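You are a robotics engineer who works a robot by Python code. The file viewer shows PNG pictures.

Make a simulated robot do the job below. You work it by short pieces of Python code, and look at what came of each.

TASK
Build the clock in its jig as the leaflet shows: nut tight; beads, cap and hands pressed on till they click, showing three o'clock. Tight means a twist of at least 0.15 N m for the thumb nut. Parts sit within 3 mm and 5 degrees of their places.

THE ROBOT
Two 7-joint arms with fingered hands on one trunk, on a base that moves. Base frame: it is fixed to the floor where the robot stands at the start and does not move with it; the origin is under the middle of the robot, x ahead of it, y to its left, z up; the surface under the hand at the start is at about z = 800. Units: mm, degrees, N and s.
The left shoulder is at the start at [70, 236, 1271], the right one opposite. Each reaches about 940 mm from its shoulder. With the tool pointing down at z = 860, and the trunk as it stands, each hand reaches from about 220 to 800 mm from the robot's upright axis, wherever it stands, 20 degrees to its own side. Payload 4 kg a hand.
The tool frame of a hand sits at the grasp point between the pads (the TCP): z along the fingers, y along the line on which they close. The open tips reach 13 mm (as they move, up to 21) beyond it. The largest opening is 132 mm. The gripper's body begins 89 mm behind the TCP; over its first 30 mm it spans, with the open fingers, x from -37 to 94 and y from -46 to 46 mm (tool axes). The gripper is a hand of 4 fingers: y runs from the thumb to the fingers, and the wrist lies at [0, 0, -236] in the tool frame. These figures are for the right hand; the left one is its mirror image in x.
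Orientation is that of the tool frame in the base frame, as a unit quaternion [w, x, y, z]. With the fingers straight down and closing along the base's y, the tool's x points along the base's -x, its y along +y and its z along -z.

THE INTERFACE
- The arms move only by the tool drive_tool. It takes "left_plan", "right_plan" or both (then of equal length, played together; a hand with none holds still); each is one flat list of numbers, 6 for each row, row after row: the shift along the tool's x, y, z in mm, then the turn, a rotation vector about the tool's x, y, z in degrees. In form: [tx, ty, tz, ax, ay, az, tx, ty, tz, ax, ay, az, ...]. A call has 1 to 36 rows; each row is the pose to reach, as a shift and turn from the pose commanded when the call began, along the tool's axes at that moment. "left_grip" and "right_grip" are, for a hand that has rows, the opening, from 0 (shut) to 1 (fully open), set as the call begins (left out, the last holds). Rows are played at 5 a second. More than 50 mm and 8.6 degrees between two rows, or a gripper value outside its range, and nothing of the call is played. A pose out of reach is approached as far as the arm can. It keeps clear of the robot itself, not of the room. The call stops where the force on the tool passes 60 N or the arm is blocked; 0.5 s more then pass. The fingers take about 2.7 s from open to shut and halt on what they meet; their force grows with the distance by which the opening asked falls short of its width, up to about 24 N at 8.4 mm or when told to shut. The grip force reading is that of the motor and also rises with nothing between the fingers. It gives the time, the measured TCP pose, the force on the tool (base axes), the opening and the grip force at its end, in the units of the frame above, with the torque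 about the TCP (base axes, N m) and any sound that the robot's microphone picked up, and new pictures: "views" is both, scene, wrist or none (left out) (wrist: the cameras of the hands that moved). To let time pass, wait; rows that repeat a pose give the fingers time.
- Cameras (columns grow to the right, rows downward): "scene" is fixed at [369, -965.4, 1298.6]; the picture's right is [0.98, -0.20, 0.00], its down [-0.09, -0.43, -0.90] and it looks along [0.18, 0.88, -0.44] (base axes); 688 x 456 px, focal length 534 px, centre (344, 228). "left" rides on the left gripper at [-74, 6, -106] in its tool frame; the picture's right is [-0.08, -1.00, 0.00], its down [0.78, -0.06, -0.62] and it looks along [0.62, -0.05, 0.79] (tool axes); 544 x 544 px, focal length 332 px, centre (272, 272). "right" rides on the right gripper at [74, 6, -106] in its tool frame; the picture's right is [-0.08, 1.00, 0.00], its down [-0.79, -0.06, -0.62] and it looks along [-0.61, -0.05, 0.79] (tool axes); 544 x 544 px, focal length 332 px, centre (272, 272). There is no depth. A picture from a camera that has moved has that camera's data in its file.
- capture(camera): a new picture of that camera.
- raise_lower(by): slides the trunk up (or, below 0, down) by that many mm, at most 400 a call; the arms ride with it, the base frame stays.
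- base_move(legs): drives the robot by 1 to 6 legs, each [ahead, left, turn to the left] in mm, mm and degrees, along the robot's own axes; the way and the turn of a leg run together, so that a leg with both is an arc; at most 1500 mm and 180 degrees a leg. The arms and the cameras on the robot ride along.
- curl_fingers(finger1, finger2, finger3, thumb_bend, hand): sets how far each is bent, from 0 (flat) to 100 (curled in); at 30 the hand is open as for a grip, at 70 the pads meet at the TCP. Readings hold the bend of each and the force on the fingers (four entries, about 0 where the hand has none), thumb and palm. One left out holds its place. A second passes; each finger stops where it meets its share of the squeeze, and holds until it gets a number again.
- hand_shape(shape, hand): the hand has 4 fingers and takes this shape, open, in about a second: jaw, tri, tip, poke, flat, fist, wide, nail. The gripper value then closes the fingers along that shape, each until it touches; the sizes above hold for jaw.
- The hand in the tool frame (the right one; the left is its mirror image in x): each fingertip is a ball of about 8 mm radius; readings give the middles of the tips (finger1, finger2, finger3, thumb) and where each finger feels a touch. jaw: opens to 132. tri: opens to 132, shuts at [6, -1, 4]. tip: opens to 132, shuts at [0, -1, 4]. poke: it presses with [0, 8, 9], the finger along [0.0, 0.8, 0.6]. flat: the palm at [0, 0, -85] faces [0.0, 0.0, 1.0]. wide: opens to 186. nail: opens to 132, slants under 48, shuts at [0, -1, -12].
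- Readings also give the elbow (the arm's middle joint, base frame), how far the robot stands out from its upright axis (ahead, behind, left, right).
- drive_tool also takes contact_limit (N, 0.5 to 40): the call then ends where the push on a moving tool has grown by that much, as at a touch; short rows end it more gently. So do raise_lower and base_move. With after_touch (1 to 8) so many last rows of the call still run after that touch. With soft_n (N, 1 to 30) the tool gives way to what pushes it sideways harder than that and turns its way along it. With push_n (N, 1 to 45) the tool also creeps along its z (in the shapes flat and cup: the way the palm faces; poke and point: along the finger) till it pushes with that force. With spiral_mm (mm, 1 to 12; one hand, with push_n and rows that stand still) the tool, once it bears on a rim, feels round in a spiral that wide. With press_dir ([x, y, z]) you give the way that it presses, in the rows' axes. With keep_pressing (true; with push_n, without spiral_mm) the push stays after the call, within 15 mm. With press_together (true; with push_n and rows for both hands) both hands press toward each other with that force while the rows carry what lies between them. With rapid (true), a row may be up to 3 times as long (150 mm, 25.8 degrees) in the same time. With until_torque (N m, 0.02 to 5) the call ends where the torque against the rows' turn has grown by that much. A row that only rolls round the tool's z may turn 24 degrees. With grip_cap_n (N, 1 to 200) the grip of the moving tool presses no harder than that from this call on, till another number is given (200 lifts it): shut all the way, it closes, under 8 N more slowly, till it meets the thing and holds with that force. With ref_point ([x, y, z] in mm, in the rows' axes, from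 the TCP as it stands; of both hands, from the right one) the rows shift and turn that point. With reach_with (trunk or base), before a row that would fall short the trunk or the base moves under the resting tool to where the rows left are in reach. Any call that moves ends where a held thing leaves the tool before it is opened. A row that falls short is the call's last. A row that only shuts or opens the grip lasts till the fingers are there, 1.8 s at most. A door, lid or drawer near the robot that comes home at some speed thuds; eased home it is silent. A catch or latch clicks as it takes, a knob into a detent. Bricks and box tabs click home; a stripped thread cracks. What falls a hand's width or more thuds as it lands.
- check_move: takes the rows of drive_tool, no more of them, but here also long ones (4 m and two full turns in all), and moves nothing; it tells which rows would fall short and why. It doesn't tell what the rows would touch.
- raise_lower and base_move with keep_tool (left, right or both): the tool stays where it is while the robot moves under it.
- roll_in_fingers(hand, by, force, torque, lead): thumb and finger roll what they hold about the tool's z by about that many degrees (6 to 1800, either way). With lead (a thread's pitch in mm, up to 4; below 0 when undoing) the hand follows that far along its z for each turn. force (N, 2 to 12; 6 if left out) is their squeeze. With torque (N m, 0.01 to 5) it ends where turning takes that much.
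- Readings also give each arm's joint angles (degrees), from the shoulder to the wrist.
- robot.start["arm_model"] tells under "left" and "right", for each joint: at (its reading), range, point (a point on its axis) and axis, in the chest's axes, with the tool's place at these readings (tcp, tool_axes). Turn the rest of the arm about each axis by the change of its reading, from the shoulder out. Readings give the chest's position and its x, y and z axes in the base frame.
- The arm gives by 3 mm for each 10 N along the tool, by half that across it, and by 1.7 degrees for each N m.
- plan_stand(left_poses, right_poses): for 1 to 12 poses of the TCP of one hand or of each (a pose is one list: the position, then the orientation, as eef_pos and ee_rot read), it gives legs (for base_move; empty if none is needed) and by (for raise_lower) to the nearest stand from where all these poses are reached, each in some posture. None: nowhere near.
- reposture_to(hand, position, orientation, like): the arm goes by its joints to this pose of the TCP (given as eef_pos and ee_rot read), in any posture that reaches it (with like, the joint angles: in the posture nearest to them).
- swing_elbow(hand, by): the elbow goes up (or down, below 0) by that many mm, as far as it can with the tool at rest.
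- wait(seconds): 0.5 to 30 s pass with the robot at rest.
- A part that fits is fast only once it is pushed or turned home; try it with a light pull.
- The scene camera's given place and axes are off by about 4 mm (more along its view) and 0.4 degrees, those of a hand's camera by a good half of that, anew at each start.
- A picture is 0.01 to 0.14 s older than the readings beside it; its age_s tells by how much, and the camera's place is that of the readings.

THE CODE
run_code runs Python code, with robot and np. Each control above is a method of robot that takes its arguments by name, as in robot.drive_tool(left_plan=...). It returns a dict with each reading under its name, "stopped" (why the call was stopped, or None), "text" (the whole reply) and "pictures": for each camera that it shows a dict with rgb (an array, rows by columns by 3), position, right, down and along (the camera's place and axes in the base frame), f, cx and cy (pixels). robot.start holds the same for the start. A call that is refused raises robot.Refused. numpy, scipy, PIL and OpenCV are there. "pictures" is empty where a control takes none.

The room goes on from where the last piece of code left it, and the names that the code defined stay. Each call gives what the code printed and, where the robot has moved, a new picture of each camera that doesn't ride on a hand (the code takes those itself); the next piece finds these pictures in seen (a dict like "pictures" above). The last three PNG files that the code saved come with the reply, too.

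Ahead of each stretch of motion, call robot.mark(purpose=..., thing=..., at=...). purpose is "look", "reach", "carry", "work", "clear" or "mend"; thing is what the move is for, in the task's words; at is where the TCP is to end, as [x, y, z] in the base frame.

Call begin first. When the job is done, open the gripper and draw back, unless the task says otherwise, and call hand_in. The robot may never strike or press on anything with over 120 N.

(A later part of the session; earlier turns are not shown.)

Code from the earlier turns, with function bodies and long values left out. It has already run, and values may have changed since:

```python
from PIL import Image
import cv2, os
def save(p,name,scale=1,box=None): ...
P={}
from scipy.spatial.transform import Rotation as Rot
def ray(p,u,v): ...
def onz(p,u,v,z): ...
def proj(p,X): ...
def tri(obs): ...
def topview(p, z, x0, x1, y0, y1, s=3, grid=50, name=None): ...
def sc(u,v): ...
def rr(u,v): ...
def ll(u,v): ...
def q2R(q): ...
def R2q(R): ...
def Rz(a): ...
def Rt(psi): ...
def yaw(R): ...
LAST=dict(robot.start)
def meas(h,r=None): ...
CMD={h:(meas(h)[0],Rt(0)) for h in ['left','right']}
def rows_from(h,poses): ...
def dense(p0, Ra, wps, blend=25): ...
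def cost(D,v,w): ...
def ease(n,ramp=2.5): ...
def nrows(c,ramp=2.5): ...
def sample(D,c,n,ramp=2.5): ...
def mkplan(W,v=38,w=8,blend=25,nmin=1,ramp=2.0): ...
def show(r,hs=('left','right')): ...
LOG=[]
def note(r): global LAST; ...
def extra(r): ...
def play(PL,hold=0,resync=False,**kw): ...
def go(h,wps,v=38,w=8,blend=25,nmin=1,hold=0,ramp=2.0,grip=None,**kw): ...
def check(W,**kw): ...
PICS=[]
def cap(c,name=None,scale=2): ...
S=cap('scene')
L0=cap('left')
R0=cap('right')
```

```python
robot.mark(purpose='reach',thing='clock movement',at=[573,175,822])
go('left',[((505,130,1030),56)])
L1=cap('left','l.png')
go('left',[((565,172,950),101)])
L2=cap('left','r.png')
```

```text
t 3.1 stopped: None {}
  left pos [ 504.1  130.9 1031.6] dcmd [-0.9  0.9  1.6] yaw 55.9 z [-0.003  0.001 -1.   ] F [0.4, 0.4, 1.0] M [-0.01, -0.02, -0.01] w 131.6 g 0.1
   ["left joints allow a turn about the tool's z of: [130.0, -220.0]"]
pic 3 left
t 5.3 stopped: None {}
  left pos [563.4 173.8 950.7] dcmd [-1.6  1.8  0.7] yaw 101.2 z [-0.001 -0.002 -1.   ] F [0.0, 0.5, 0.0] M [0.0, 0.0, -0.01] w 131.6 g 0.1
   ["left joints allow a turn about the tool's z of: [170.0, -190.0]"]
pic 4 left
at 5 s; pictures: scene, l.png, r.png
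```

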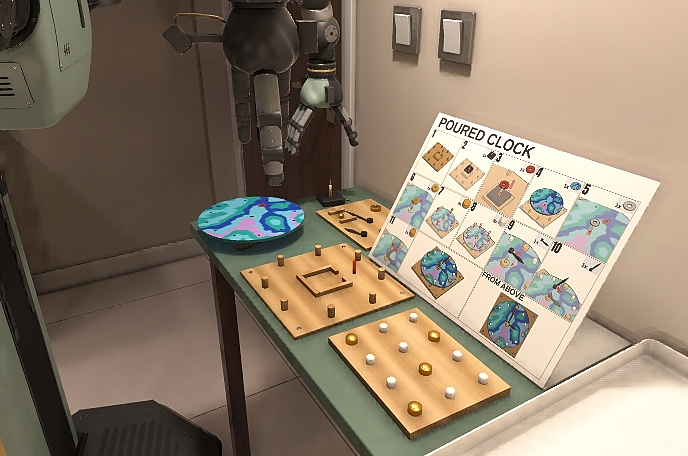

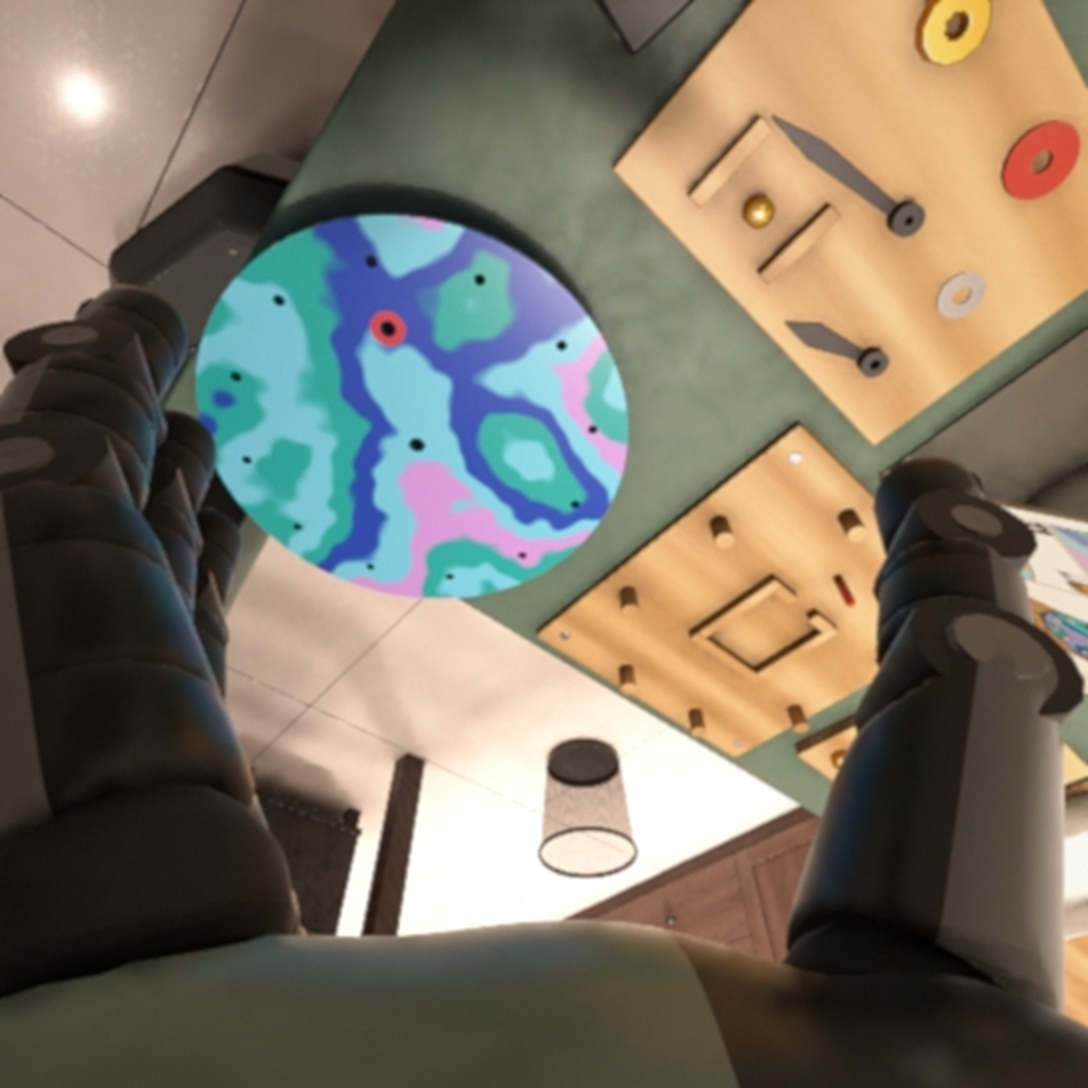

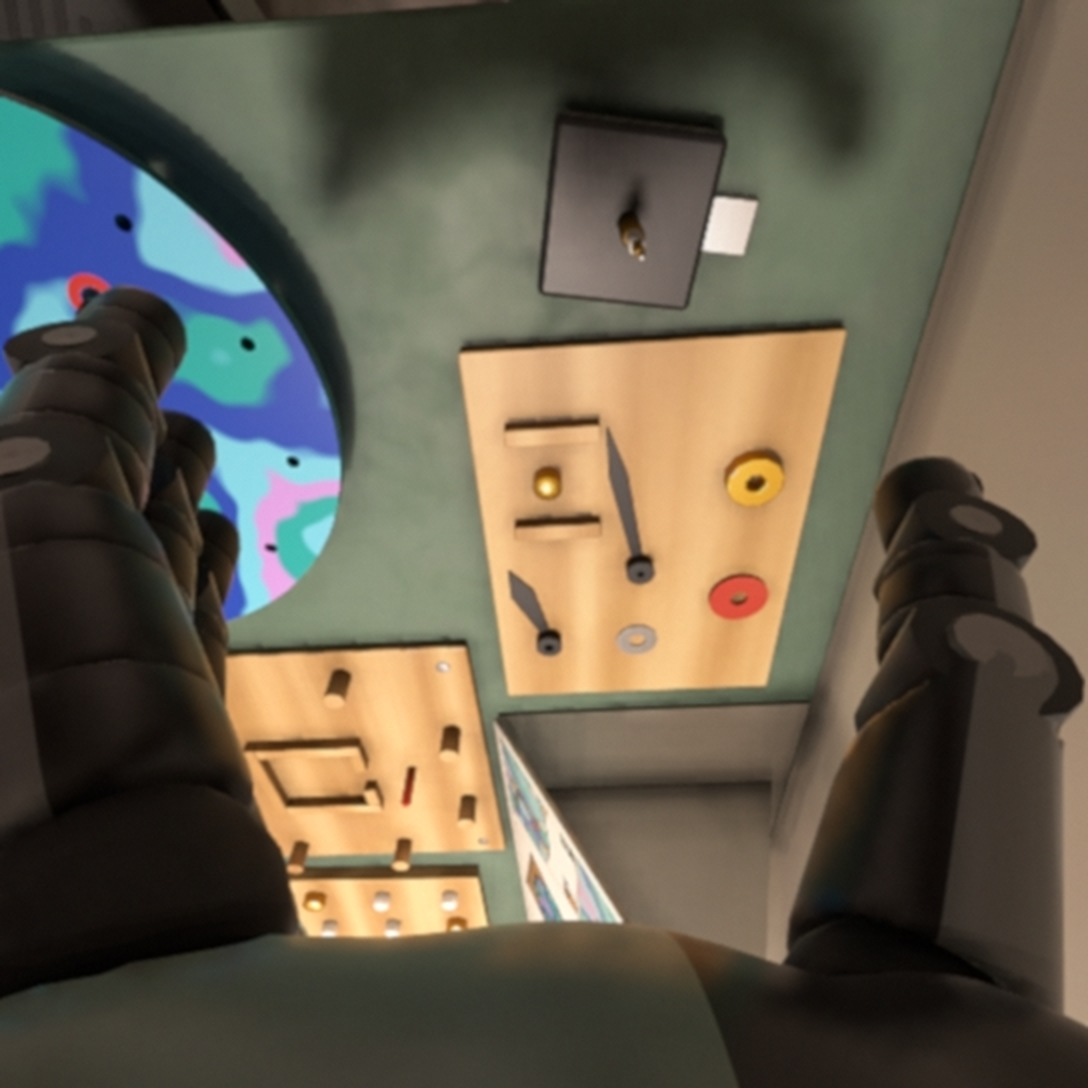

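```python
for p in PICS:
    if p['cam']!='scene':
        print(p['id'],p['cam'],(p['R'].T@(p['position']-p['tcp'])).round(2),(p['R'].T@p['along']).round(4),(p['R'].T@p['right']).round(4))
def blob(p,u,v,r=5,mode='dark'):
    # sub-pixel centroid; continuous coords (pixel centre at +0.5)
    im=p['rgb'].astype(float)
    g={'dark':-im.max(2),'bright':im.min(2),'blue':im[...,2]-im[...,0],'red':im[...,0]-im[...,1]}[mode]
    for it in range(3):
        i0,j0=int(v),int(u); R_=int(np.ceil(r))+1
        I,J=np.mgrid[max(i0-R_,0):min(i0+R_+1,g.shape[0]),max(j0-R_,0):min(j0+R_+1,g.shape[1])]
        d=np.hypot(I+0.5-v,J+0.5-u); G=g[I,J]
        pk=G[d<r].max(); bg=np.percentile(G[(d>r-1)&(d<r+1)],80)
        w=np.clip(G-(bg+0.3*(pk-bg)),0,None)*(d<r)
        u,v=(w*(J+0.5)).sum()/w.sum(),(w*(I+0.5)).sum()/w.sum()
    return u,v
def crop(p,u,v,half=40,scale=10,name=None,marks=(),ticks=10):
    u0,v0=int(u-half),int(v-half)
    im=np.array(Image.fromarray(p['rgb']).crop((u0,v0,u0+2*half,v0+2*half)).resize((2*half*scale,)*2,Image.BICUBIC))
    for k in range(2*half):
        if (u0+k)%ticks==0: cv2.line(im,(k*scale,0),(k*scale,8),(0,255,255),1); cv2.putText(im,str(u0+k),(k*scale-12,20),0,0.4,(0,255,255),1)
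        if (v0+k)%ticks==0: cv2.line(im,(0,k*scale),(8,k*scale),(0,255,255),1); cv2.putText(im,str(v0+k),(10,k*scale+4),0,0.4,(0,255,255),1)
    for m in marks:
        cv2.circle(im,(int(round((m[0]-u0)*scale)),int(round((m[1]-v0)*scale))),1,tuple(m[2]) if len(m)>2 else (0,255,0),-1)
    if name: Image.fromarray(im).save(name)
    return im
OBS=[]  # (pic id, name, u, v, sigma)
def ob(p,name,u,v,s=0.6,mode=None,r=4):
    if mode: u,v=blob(p,u,v,r,mode); s=min(s,0.25)
    global OBS
    OBS=[o for o in OBS if not(o[0]==p['id'] and o[1]==name)]
    OBS.append((p['id'],name,u,v,s))
for n,(u,v) in dict(d12=(351,121),d1=(411,29),d3=(617,21),d4=(685,109),d5=(700,214),d6=(668,304),d7=(607,363),d8=(530,384),d9=(452,367),d10=(385,313),d11=(346,225),dc=(523,218)).items(): ob(L0,n,u/2,v/2,mode='dark',r=4 if n!='dc' else 6)
for n,(u,v) in dict(d12=(371,261),d1=(479,279),d2=(561,345),d3=(592,429),d4=(575,504),d5=(522,555),d6=(450,577),d7=(370,567),d8=(297,526),d9=(247,460),d10=(236,377),d11=(279,300),dc=(417,444)).items(): ob(L1,n,u/2,v/2,mode='dark',r=4 if n!='dc' else 6)
for n,(u,v) in dict(d12=(123,222),d1=(248,344),d2=(293,462),d3=(271,548)).items(): ob(L2,n,u/2,v/2,mode='dark',r=6)
for n,(u,v) in dict(d1=(627,260),d2=(688,308),d3=(684,362),d4=(606,416),d5=(474,452),d6=(328,453),d7=(215,422),d8=(162,372),d9=(186,315),d11=(391,243),dc=(431,339)).items(): ob(S,n,180+u/6,160+v/6,mode='dark',r=2.2)
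for o in OBS: print(o[0],o[1],round(o[2]*2,1),round(o[3]*2,1),end=' | ')
crop(L2,310,110,70,8,'l.png');crop(L2,320,270,100,6,'r.png');crop(L2,190,390,90,6,'s.png');
```

```text
1 left [ -74.29    4.3  -106.45] [ 0.6148 -0.0485  0.7872] [-7.85e-02 -9.97e-01 -1.00e-04]
2 right [  73.4     5.41 -105.29] [-0.6144 -0.0482  0.7876] [-0.0763  0.9971  0.0014]
3 left [ -73.1     5.21 -104.85] [ 0.6148 -0.0491  0.7871] [-0.0776 -0.997  -0.0017]
4 left [ -73.3     6.53 -105.68] [ 0.6161 -0.0476  0.7862] [-0.0769 -0.9971 -0.    ]
1 d12 351.7 120.7 | 1 d1 411.0 28.8 | 1 d3 617.8 21.3 | 1 d4 686.1 109.2 | 1 d5 700.7 214.3 | 1 d6 668.6 304.7 | 1 d7 606.9 363.2 | 1 d8 529.8 384.8 | 1 d9 452.1 367.1 | 1 d10 385.4 312.7 | 1 d11 346.8 225.6 | 1 dc 523.2 219.8 | 3 d12 371.4 261.6 | 3 d1 479.8 279.8 | 3 d2 561.7 345.6 | 3 d3 593.1 429.4 | 3 d4 575.1 504.4 | 3 d5 522.4 555.4 | 3 d6 449.4 576.5 | 3 d7 370.5 566.9 | 3 d8 297.4 526.8 | 3 d9 247.0 460.0 | 3 d10 236.0 376.8 | 3 d11 279.0 300.4 | 3 dc 417.1 444.9 | 4 d12 123.7 223.2 | 4 d1 247.7 344.3 | 4 d2 293.1 461.8 | 4 d3 271.5 548.1 | 0 d1 568.8 406.1 | 0 d2 589.2 423.0 | 0 d3 588.0 441.0 | 0 d4 562.0 459.0 | 0 d5 518.0 471.0 | 0 d6 469.5 471.0 | 0 d7 431.0 461.0 | 0 d8 413.4 444.6 | 0 d9 422.0 425.0 | 0 d11 490.0 401.0 | 0 dc 503.8 433.0 |
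at 5 s; pictures: l.png, r.png, s.png
```

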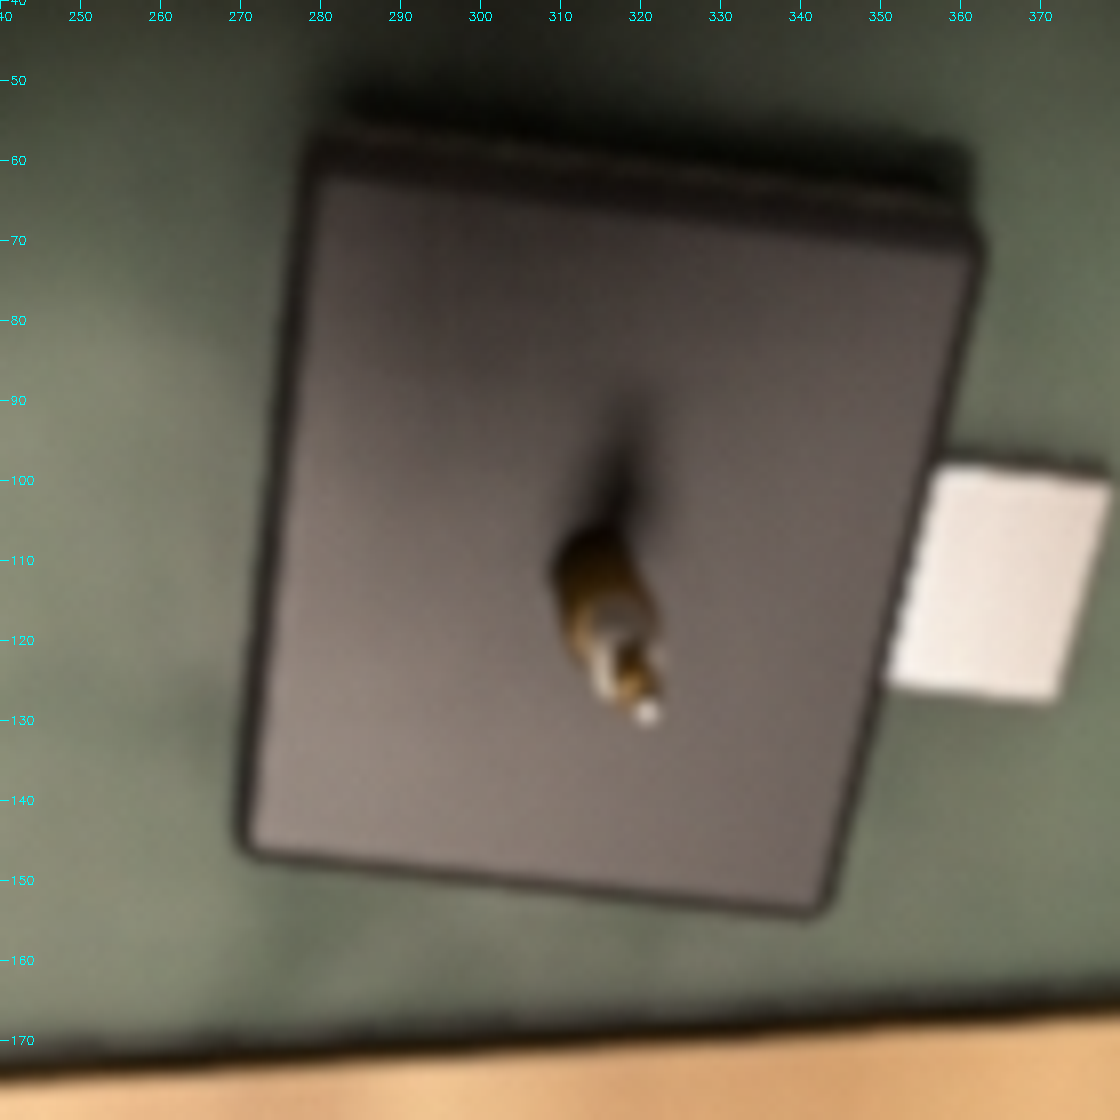

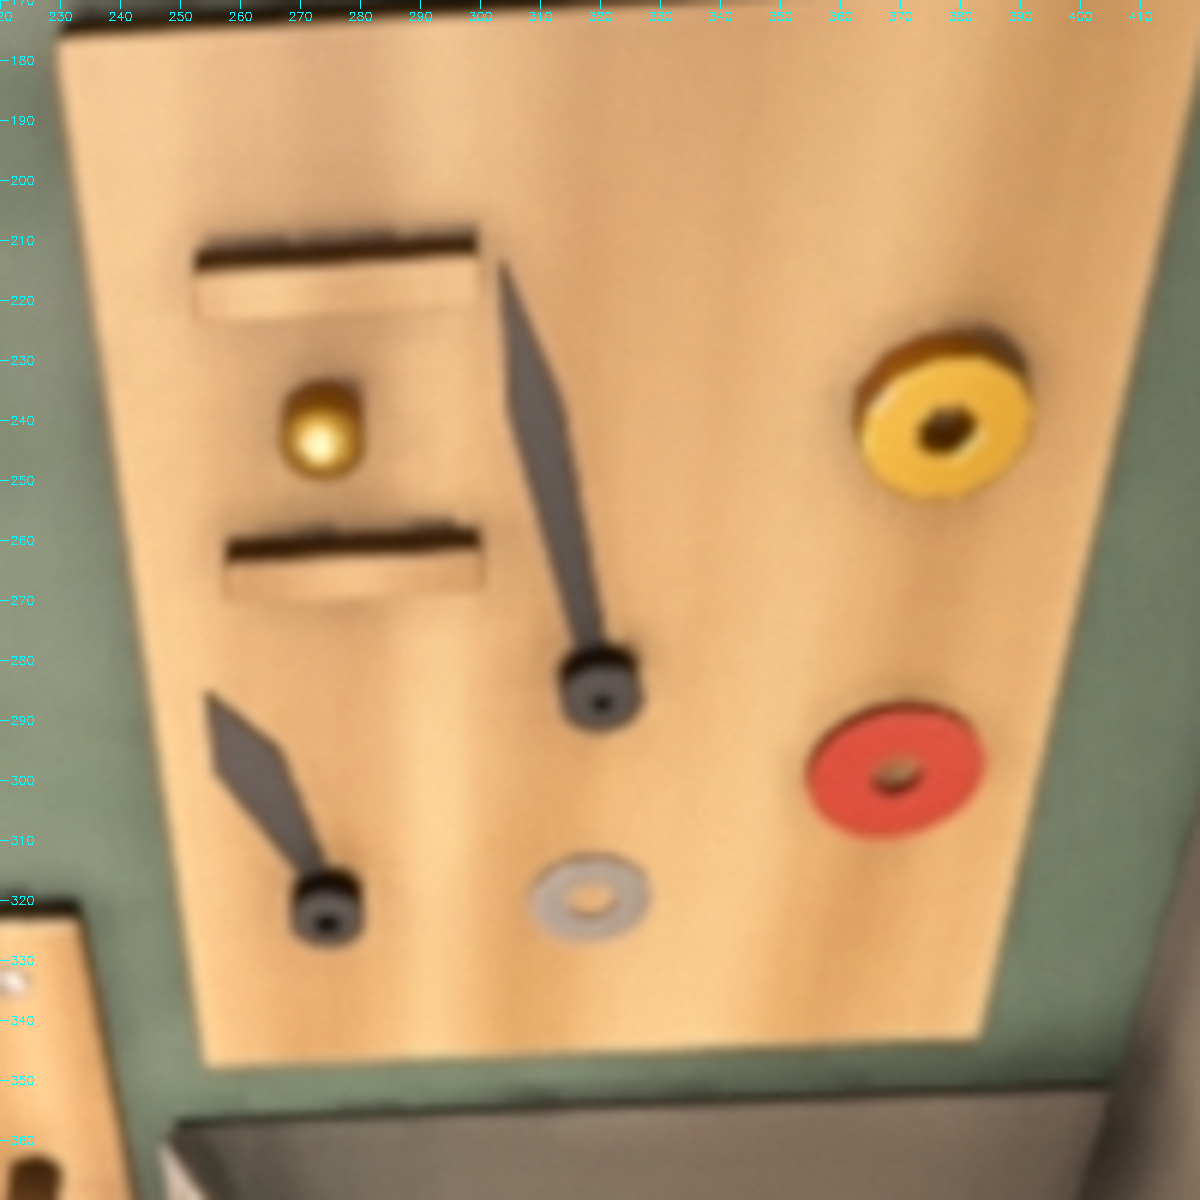

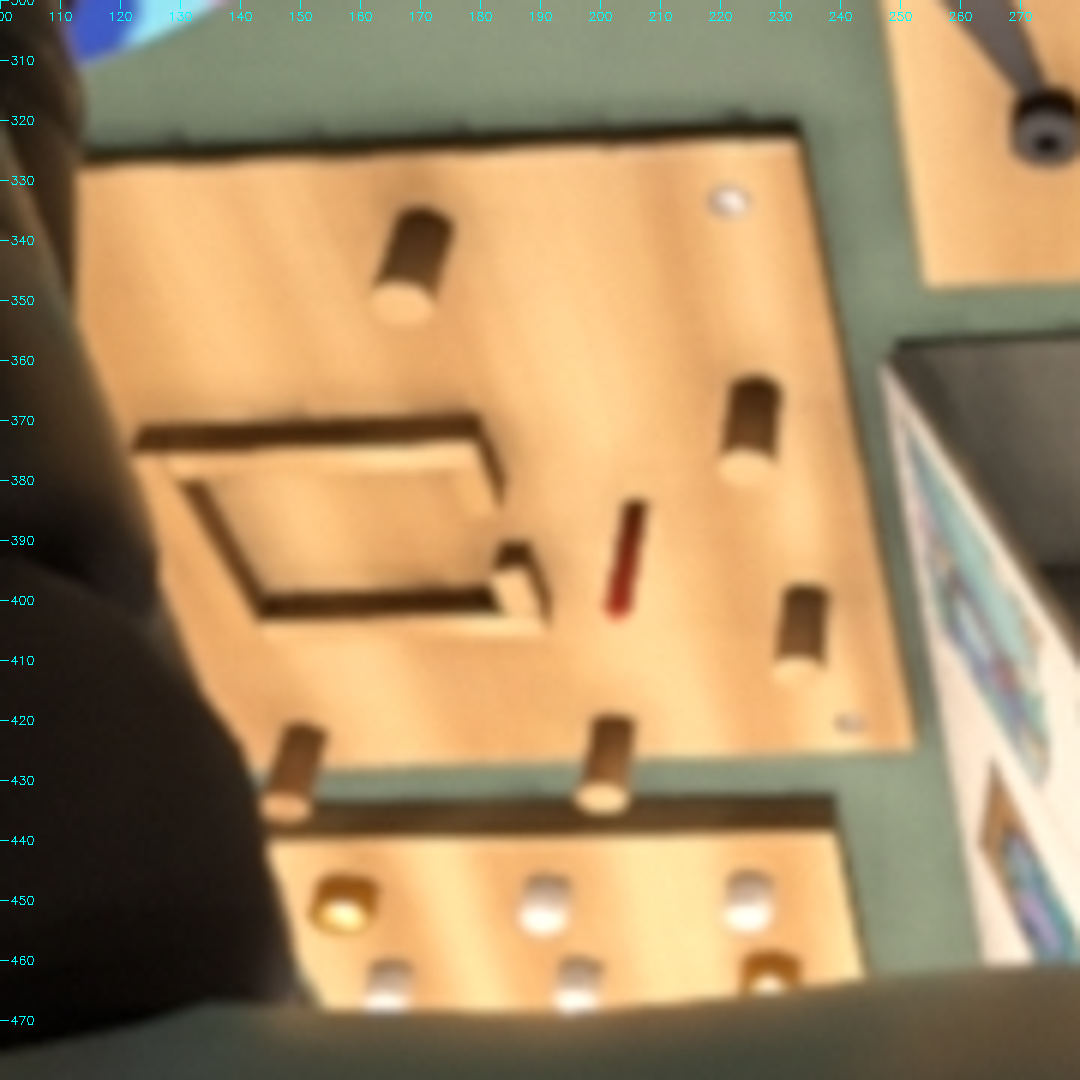

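```python
crop(L1,420,115,120,5,'l.png');crop(L1,355,295,100,6,'r.png');crop(R0,430,140,120,5,'s.png');
```

```text
at 5 s; pictures: l.png, r.png, s.png
```

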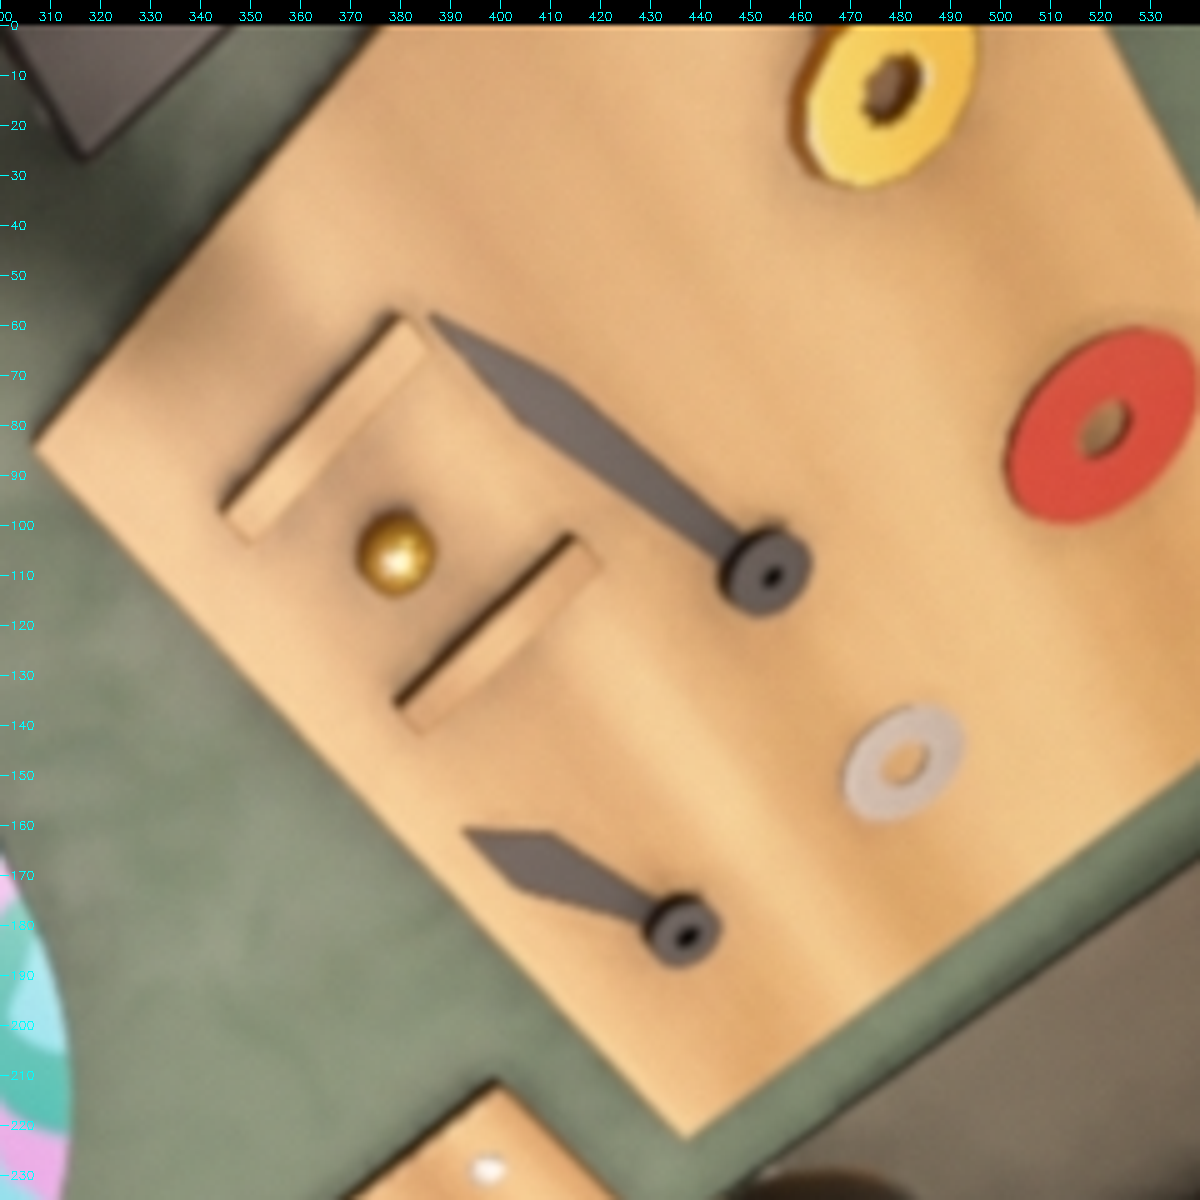

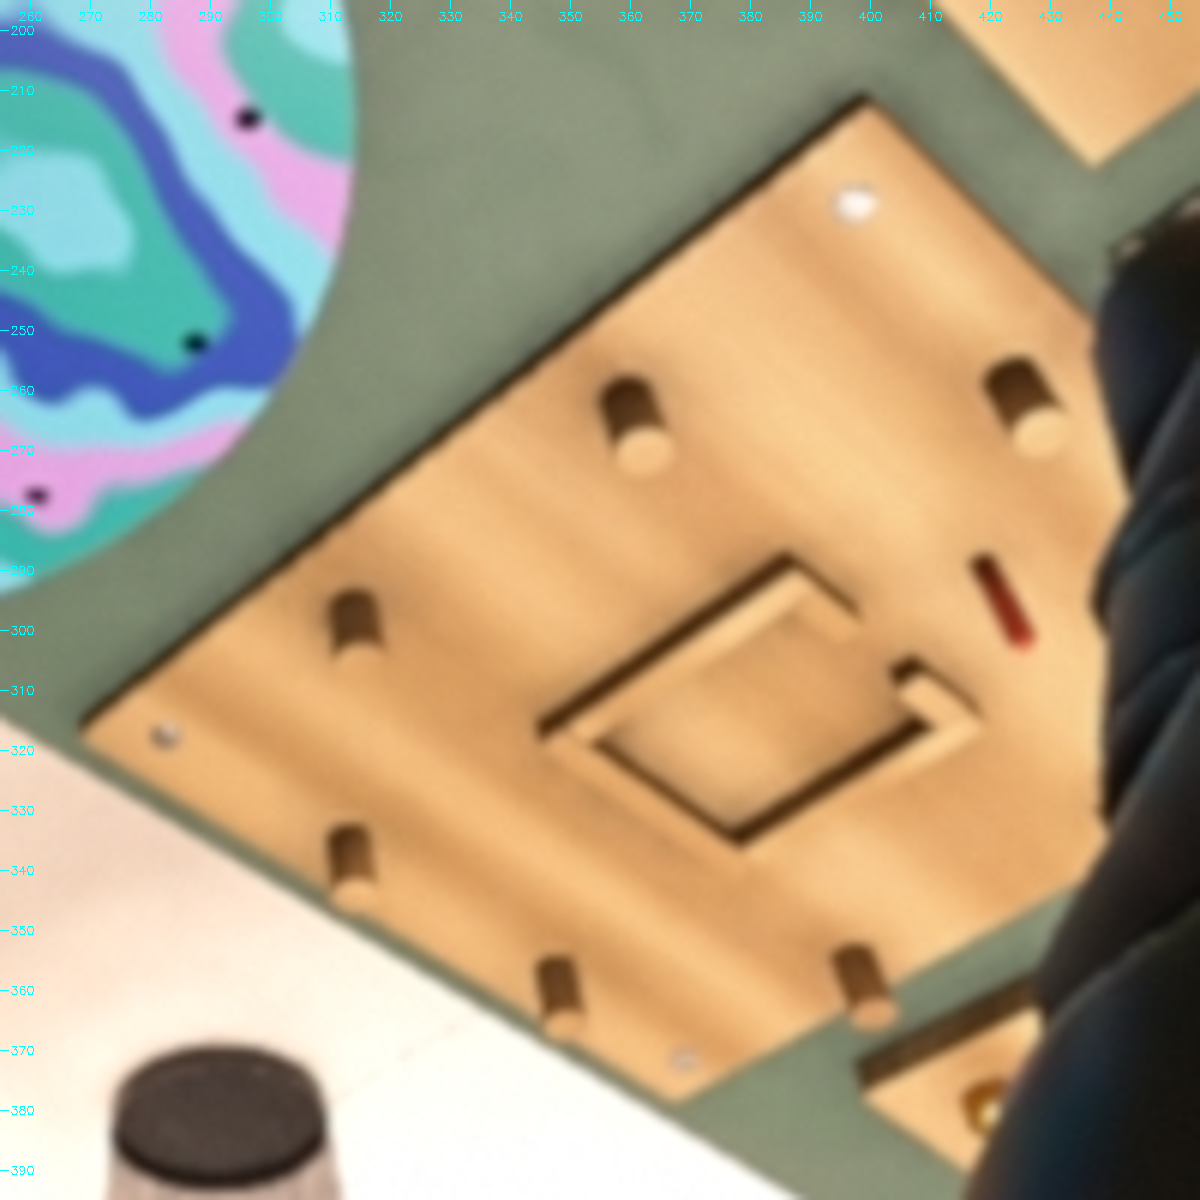

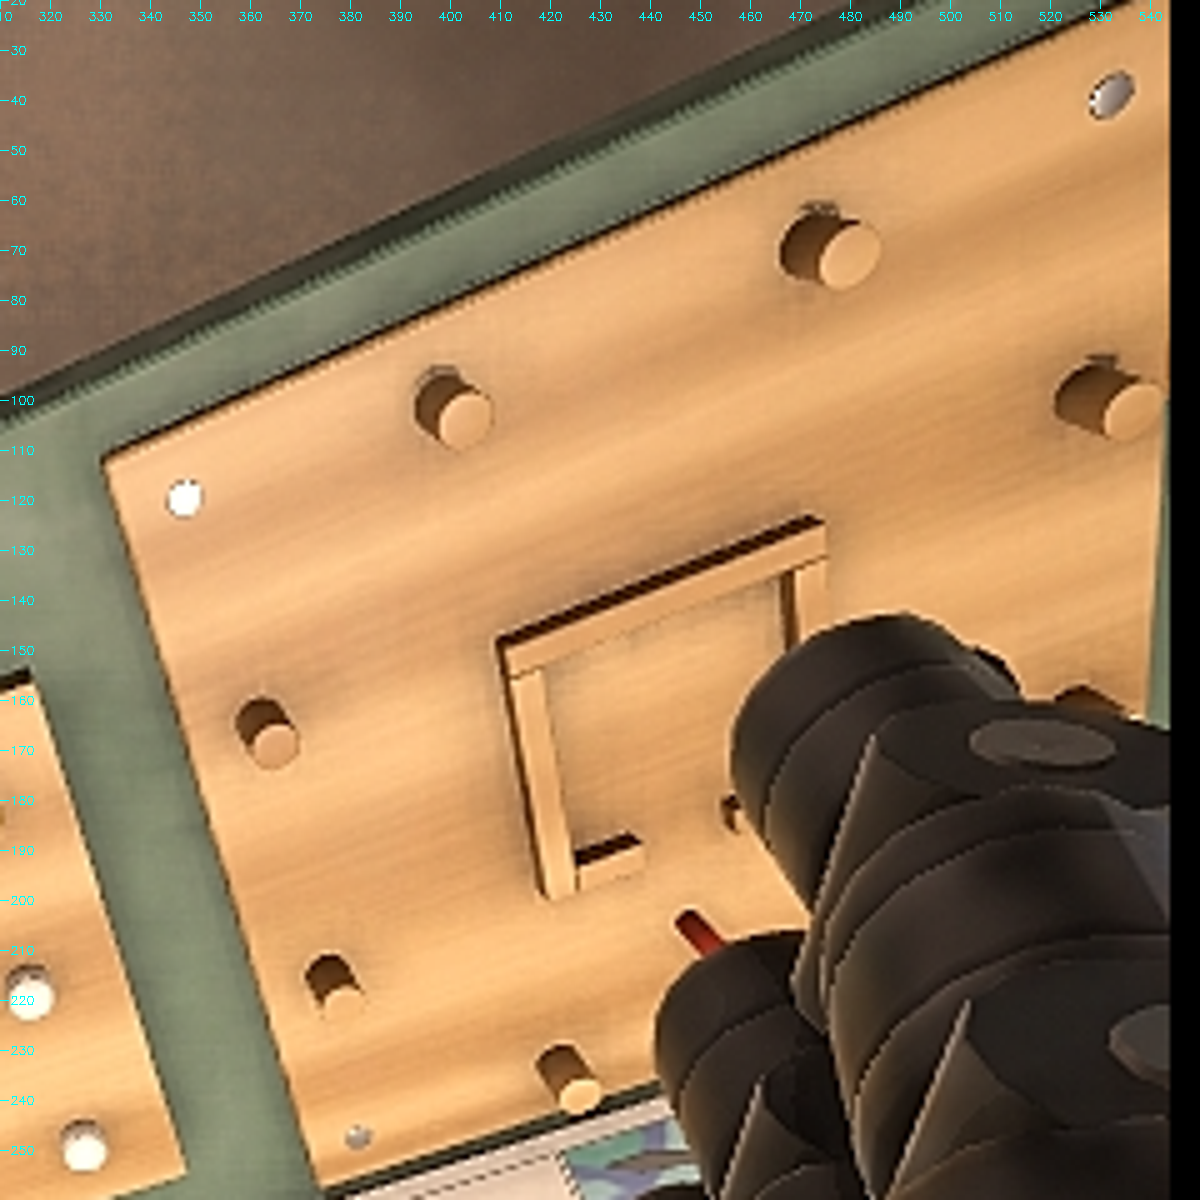

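```python
def obs_crop(p,u0,v0,s,d,sig=0.5):
    for n,(a,b) in d.items(): ob(p,n,u0+a/s,v0+b/s,sig)
obs_crop(L1,255,195,6,dict(sFL=(855,203),sNL=(166,736),sNR=(685,1059),p8=(1040,431),p7=(645,450),p6=(358,660),p5=(355,896),p4=(563,1024),p3=(874,1014),pin=(1021,637)))
obs_crop(L2,100,300,6,dict(sFL=(729,200),sFR=(850,722),p7=(402,303),p8=(747,467),p1=(800,668),p2=(603,797),p3=(286,806),pin=(618,607)))
obs_crop(R0,310,20,5,dict(sNR=(185,498),sNL=(1111,95),sFR=(358,1137),p5=(849,255),p4=(465,418),p6=(1133,405),p3=(276,745),p2=(343,1002),p1=(580,1094)),0.4)
obs_crop(S,180,160,6,dict(sNL=(425,673),sNR=(712,1009),sFR=(1335,798),sFL=(982,521),p5=(508,705),p6=(605,576),p7=(828,515),p8=(1068,546),p1=(1208,655),p2=(1155,797),p3=(908,875),p4=(626,840),pin=(1046,600),tA=(817,312),tB=(1118,530),tC=(1143,230),mtip=(902,118),mB=(868,252),mC=(990,232),mA=(817,212),mD=(935,186)),0.6)
obs_crop(L0,0,0,2,dict(sNL=(849,260),p6=(871,149),p5=(970,232)),0.7)
obs_crop(L1,300,-5,5,dict(tA=(32,448),tB=(686,1142),mh=(772,577),hh=(687,936),wash=(904,763),red=(1105,428),nut=(892,90),mt=(429,314),ht=(461,829),mB=(82,163)),0.4)
obs_crop(L2,220,170,6,dict(tA=(58,41),tB=(205,1068),mh=(602,703),hh=(327,922),wash=(590,898),red=(896,772),nut=(947,428),mt=(501,258),ht=(206,690)),0.4)
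obs_crop(L2,240,40,8,dict(mtip=(646,711),mB=(236,858),mC=(828,923),mA=(304,165),mD=(988,245)),0.8)
ob(L2,'tC',843/2,329/2,0.7)
from scipy.optimize import least_squares
from scipy.sparse import lil_matrix
CAL={c:np.zeros(6) for c in ['left','right','scene']}
PT={}; PN={}
def corr(p,cal=None,pn=None):
    cal=CAL[p['cam']] if cal is None else cal
    if pn is None: pn=PN.get(p['id'],np.zeros(6))
    B=np.stack([p['right'],p['down'],p['along']],1)
    U,_,Vt=np.linalg.svd(B);B=U@Vt
    q=dict(p); q['position']=p['position']+B@(cal[:3]+pn[:3])
    B2=B@Rot.from_rotvec(cal[3:]+pn[3:],degrees=True).as_matrix()
    q['right'],q['down'],q['along']=B2.T
    return q
PRI=[]  # priors: functions of PT dict giving residual arrays
def BA(sp=0.4,sr=0.05,verbose=True):
    from collections import Counter
    cnt=Counter(o[1] for o in OBS); names=[n for n in cnt if cnt[n]>=2]
    O=[o for o in OBS if cnt[o[1]]>=2]; ids=sorted({o[0] for o in O})
    cams=['left','right','scene']
    X0=[PT[n] if n in PT else tri([(PICS[o[0]],o[2],o[3]) for o in O if o[1]==n])[0] for n in names]
    x0=np.concatenate([np.concatenate([CAL[c] for c in cams]),np.concatenate([PN.get(i,np.zeros(6)) for i in ids]),np.ravel(X0)])
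    ni={n:k for k,n in enumerate(names)}
    by={i:[o for o in O if o[0]==i] for i in ids}
    def res(x,detail=False):
        cal={c:x[6*k:6*k+6] for k,c in enumerate(cams)}; pn=x[18:18+6*len(ids)].reshape(-1,6); X=x[18+6*len(ids):].reshape(-1,3)
        out=[];det=[]
        for k,i in enumerate(ids):
            q=corr(PICS[i],cal[PICS[i]['cam']],pn[k]); oo=by[i]
            e=proj(q,X[[ni[o[1]] for o in oo]])-np.array([o[2:4] for o in oo])
            out.append((e/np.array([o[4] for o in oo])[:,None]).ravel()); det+=[(i,o[1],ee.round(1)) for o,ee in zip(oo,e)]
            out.append(pn[k]/(np.array([sp]*3+[sr]*3)*(0.01 if PICS[i]['cam']=='scene' else 1)))
        for c in cams: out.append(cal[c]/np.array([5,5,7,.5,.5,.5] if c=='scene' else [2.5,2.5,3,.3,.3,.3]))
        D={n:X[ni[n]] for n in names}
        for f in PRI: out.append(np.atleast_1d(f(D)))
        return det if detail else np.concatenate(out)
    s=least_squares(res,x0,loss='soft_l1',f_scale=2.0)
    x=s.x; C=np.linalg.inv(s.jac.T@s.jac); sd=np.sqrt(np.diag(C))
    for k,c in enumerate(cams): CAL[c]=x[6*k:6*k+6]; print(c,CAL[c].round(2),'sd',sd[6*k:6*k+6].round(2))
    for k,i in enumerate(ids):
        PN[i]=x[18+6*k:24+6*k]
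        if verbose: print('pn',i,PN[i].round(2))
    for n in names: PT[n]=x[18+6*len(ids):].reshape(-1,3)[ni[n]]
    print('cost',round(2*s.cost,1),'n',len(s.fun)-len(x))
    print('big',[d for d in res(x,True) if np.abs(d[2]).max()>1.0])
    if verbose:
        for n in names: print(n,PT[n].round(1),end='; ')
        print()
BA()
```

```text
left [-1.46  3.68  2.22 -0.25 -0.1   0.13] sd [0.93 1.83 1.85 0.15 0.14 0.15]
right [ 0.34  0.83  2.83 -0.04 -0.12  0.11] sd [2.01 1.94 2.25 0.22 0.23 0.21]
scene [ 2.38 -0.79 -0.45  0.15  0.2  -0.02] sd [3.34 3.66 4.   0.19 0.16 0.19]
pn 0 [ 0. -0. -0.  0.  0. -0.]
pn 1 [ 0.01 -0.06  0.09  0.   -0.01  0.02]
pn 2 [ 0.01  0.02  0.05 -0.   -0.    0.  ]
pn 3 [-0.13  0.27 -0.26 -0.01 -0.   -0.03]
pn 4 [ 0.07 -0.12  0.2  -0.    0.01  0.01]
cost 47.7 n 109
big [(0, 'mD', array([ 1.3, -0.3])), (1, 'p5', array([0.8, 1.1]))]
d12 [430.  156.7 833.3]; d1 [467.2 126.7 833.6]; d3 [476.7  35.  832.9]; d4 [446.6  -2.  832.7]; d5 [401.9 -19.3 832.3]; d6 [355.  -11.2 833. ]; d7 [318.3  18.7 833.1]; d8 [300.7  63.2 832.6]; d9 [308.7 110.1 833.1]; d10 [338.8 147.1 833.4]; d11 [382.7 164.1 832.5]; dc [392.6  72.5 832.8]; d2 [484.   81.7 832.3]; sFL [564.  -52.1 806.7]; sNL [ 379.7 -114.8  807.6]; sNR [ 442.6 -298.9  806.9]; p8 [ 579.4 -107.9  825.2]; p7 [509.8 -73.3 825.8]; p6 [435.7 -98.7 825. ]; p5 [ 401.8 -168.4  824.7]; p4 [ 426.5 -242.6  824.5]; p3 [ 496.8 -276.9  825.3]; pin [ 561.6 -153.6  832.7]; sFR [ 627.3 -236.4  806.8]; p1 [ 605.1 -181.8  824.7]; p2 [ 570.4 -252.1  824.9]; tA [537.8 131.  805.3]; tB [605.5 -67.5 806.6]; tC [677.9 180.  806. ]; mtip [584.  195.  855.7]; mB [561.8 164.3 813.6]; mC [615.  172.8 813.9]; mA [552.9 216.  810. ]; mD [605.9 225.6 813.8]; mh [643.5  49.  814.7]; hh [614.9 -12.4 814.6]; wash [662.   -2.5 805.9]; red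 [701.1  41.6 806.8]; nut [674.2 110.5 812.2]; mt [604.5 115.8 804.8]; ht [582.6  28.4 807.3];
at 5 s; pictures: none, as the robot has not moved
```

```python
def cp(p): return corr(p)
def T2(*a): return tri([(cp(p),u,v) for p,u,v in a])
# wall top / bottom outer corners
print('NL top',T2((R0,310+824/5,20+523/5),(L1,255+543/6,195+741/6),(L2,100+133/6,300+452/6),(S,180+698/6,160+690/6)))
print('NL bot',T2((R0,310+812/5,20+513/5),(L1,255+536/6,195+722/6),(L2,100+142/6,300+428/6)))
print('NR top',T2((R0,310+507/5,20+647/5),(S,180+815/6,160+802/6)))
print('NR bot',T2((R0,310+496/5,20+636/5),(S,180+815/6,160+824/6)))
print('FL top',T2((L1,255+795/6,195+568/6),(L2,100+474/6,300+438/6),(S,180+908/6,160+630/6)))
print('FL bot',T2((L1,255+787/6,195+549/6),(L2,100+480/6,300+413/6)))
print('FR top',T2((R0,310+546/5,20+899/5),(L1,255+985/6,195+724/6),(L2,100+545/6,300+632/6),(S,180+1035/6,160+733/6)))
print('inner NR top',T2((L1,255+741/6,195+850/6),(L2,100+260/6,300+622/6),(R0,310+540/5,20+668/5)))
print('inner NL top',T2((L1,255+592/6,195+745/6),(L2,100+180/6,300+480/6),(R0,310+792/5,20+570/5)))
topview(cp(L2),815,540,640,145,245,s=10,grid=10,name='l.png')
topview(cp(R0),814,450,570,-230,-110,s=8,grid=10,name='r.png');
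def ang(v): return np.degrees(np.arctan2(v[1],v[0]))
JC=np.mean([PT['p%d'%i] for i in range(1,9)],0); print(JC, np.mean([PT[k] for k in ['sFL','sFR','sNL','sNR']],0))
print([round((ang(PT['p%d'%i]-JC)+22.5+45*(i-1))%360,1) for i in range(1,9)],[round(np.linalg.norm(PT['p%d'%i]-JC),1) for i in range(1,9)])
print([ (round((ang(PT['d%d'%i]-PT['dc'])+30*i)%360,1),round(np.linalg.norm(PT['d%d'%i]-PT['dc']),1)) for i in range(1,13)])
```

```text
NL top (array([ 457.9, -152.9,  814.4]), [0.3, 0.4, 0.4, 0.7])
NL bot (array([ 457.7, -152.8,  808.5]), [0.5, 0.2, 0.5])
NR top (array([ 481. , -220.7,  814.7]), [0.2, 0.2])
NR bot (array([ 480.7, -221.1,  807.7]), [0.3, 0.3])
FL top (array([ 525.2, -130.1,  813.8]), [0.4, 0.4, 0.8])
FL bot (array([ 525.6, -130.1,  807.8]), [0.0, 0.0])
FR top (array([ 548.8, -198.4,  815. ]), [0.3, 0.6, 0.4, 0.2])
inner NR top (array([ 486.1, -212. ,  815.1]), [0.2, 0.2, 0.3])
inner NL top (array([ 467.9, -157.9,  816.1]), [0.1, 0.3, 0.4])
[ 503.1789362  -175.21770517  825.0078439 ] [ 503.41502932 -175.53744343  807.02420231]
[np.float64(18.8), np.float64(18.6), np.float64(18.9), np.float64(18.8), np.float64(18.7), np.float64(18.9), np.float64(18.8), np.float64(18.9)] [np.float64(102.2), np.float64(102.1), np.float64(101.9), np.float64(102.1), np.float64(101.6), np.float64(102.0), np.float64(102.1), np.float64(101.7)]
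[(np.float64(66.1), np.float64(92.2)), (np.float64(65.8), np.float64(91.8)), (np.float64(66.0), np.float64(92.1)), (np.float64(65.9), np.float64(92.0)), (np.float64(65.8), np.float64(92.2)), (np.float64(65.8), np.float64(91.7)), (np.float64(65.9), np.float64(91.7)), (np.float64(65.8), np.float64(92.4)), (np.float64(65.8), np.float64(91.9)), (np.float64(65.8), np.float64(92.0)), (np.float64(66.1), np.float64(92.2)), (np.float64(66.0), np.float64(92.2))]
at 5 s; pictures: l.png, r.png
```

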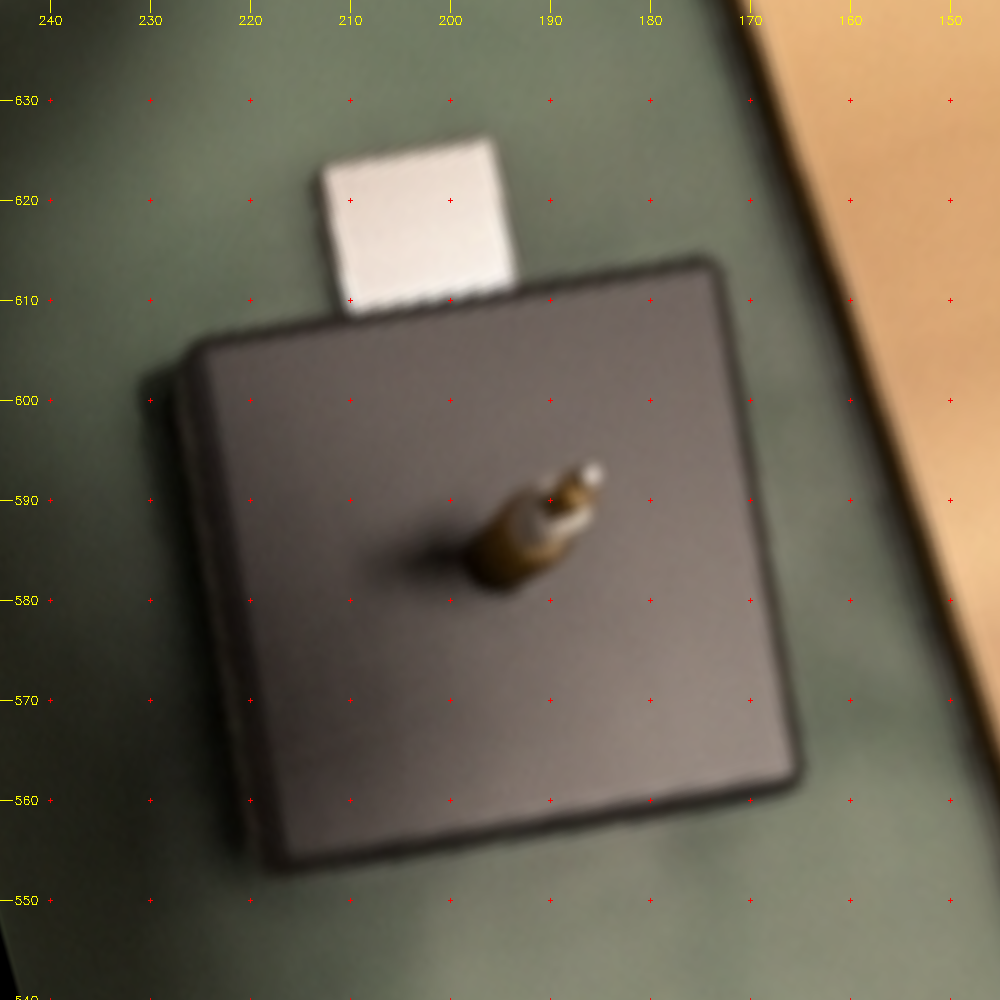

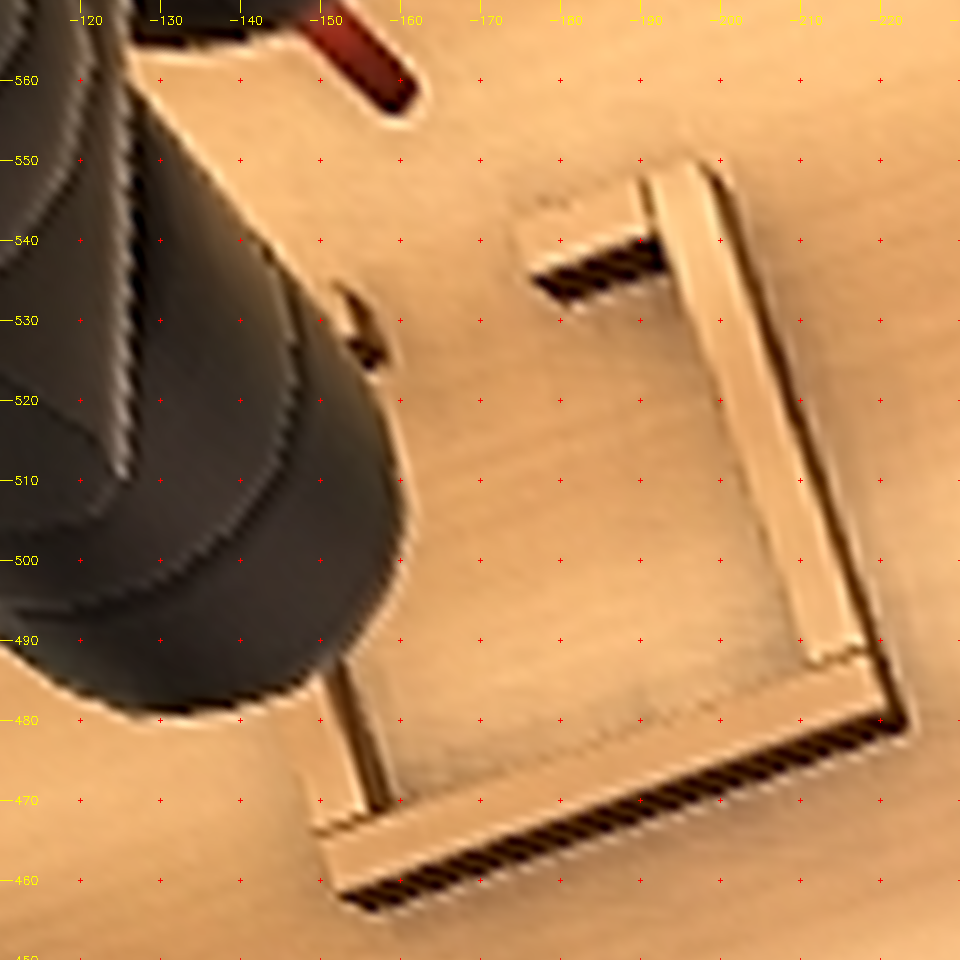

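```python
def tool_at(c,psi,off=(0,-1,0)):
    # TCP position so that tool-frame point off lies at c
    R=Rt(psi) if np.isscalar(psi) else psi
    return np.array(c,float)-R@np.array(off,float)
robot.mark(purpose='reach',thing='clock movement',at=[583,195,826])
r=go('left',[(tool_at((584,195,868),99.4),99.4)],v=25,grip=76/132)
print(r['left_fingertips'],r['left_bend'])
L3=cap('left','l.png')
print(L3['R'].T@(L3['position']-L3['tcp']))
```

```text
t 7.0 stopped: None {}
  left pos [580.6 195.8 870.7] dcmd [-2.4  1.   2.7] yaw 99.3 z [-0.006  0.002 -1.   ] F [1.1, 0.3, 0.7] M [-0.02, 0.02, -0.01] w 77.4 g 0.0
   ["left joints allow a turn about the tool's z of: [160.0, -200.0]"]
[[-22.7, 45.0, 5.6], [-0.4, 45.0, 5.9], [23.0, 45.1, 5.9], [-0.1, -50.1, 3.7]] [48.0, 48.0, 48.0, 46.0]
pic 5 left
[ -72.7987835     5.48103222 -104.33362548]
at 7 s; pictures: scene, l.png
```

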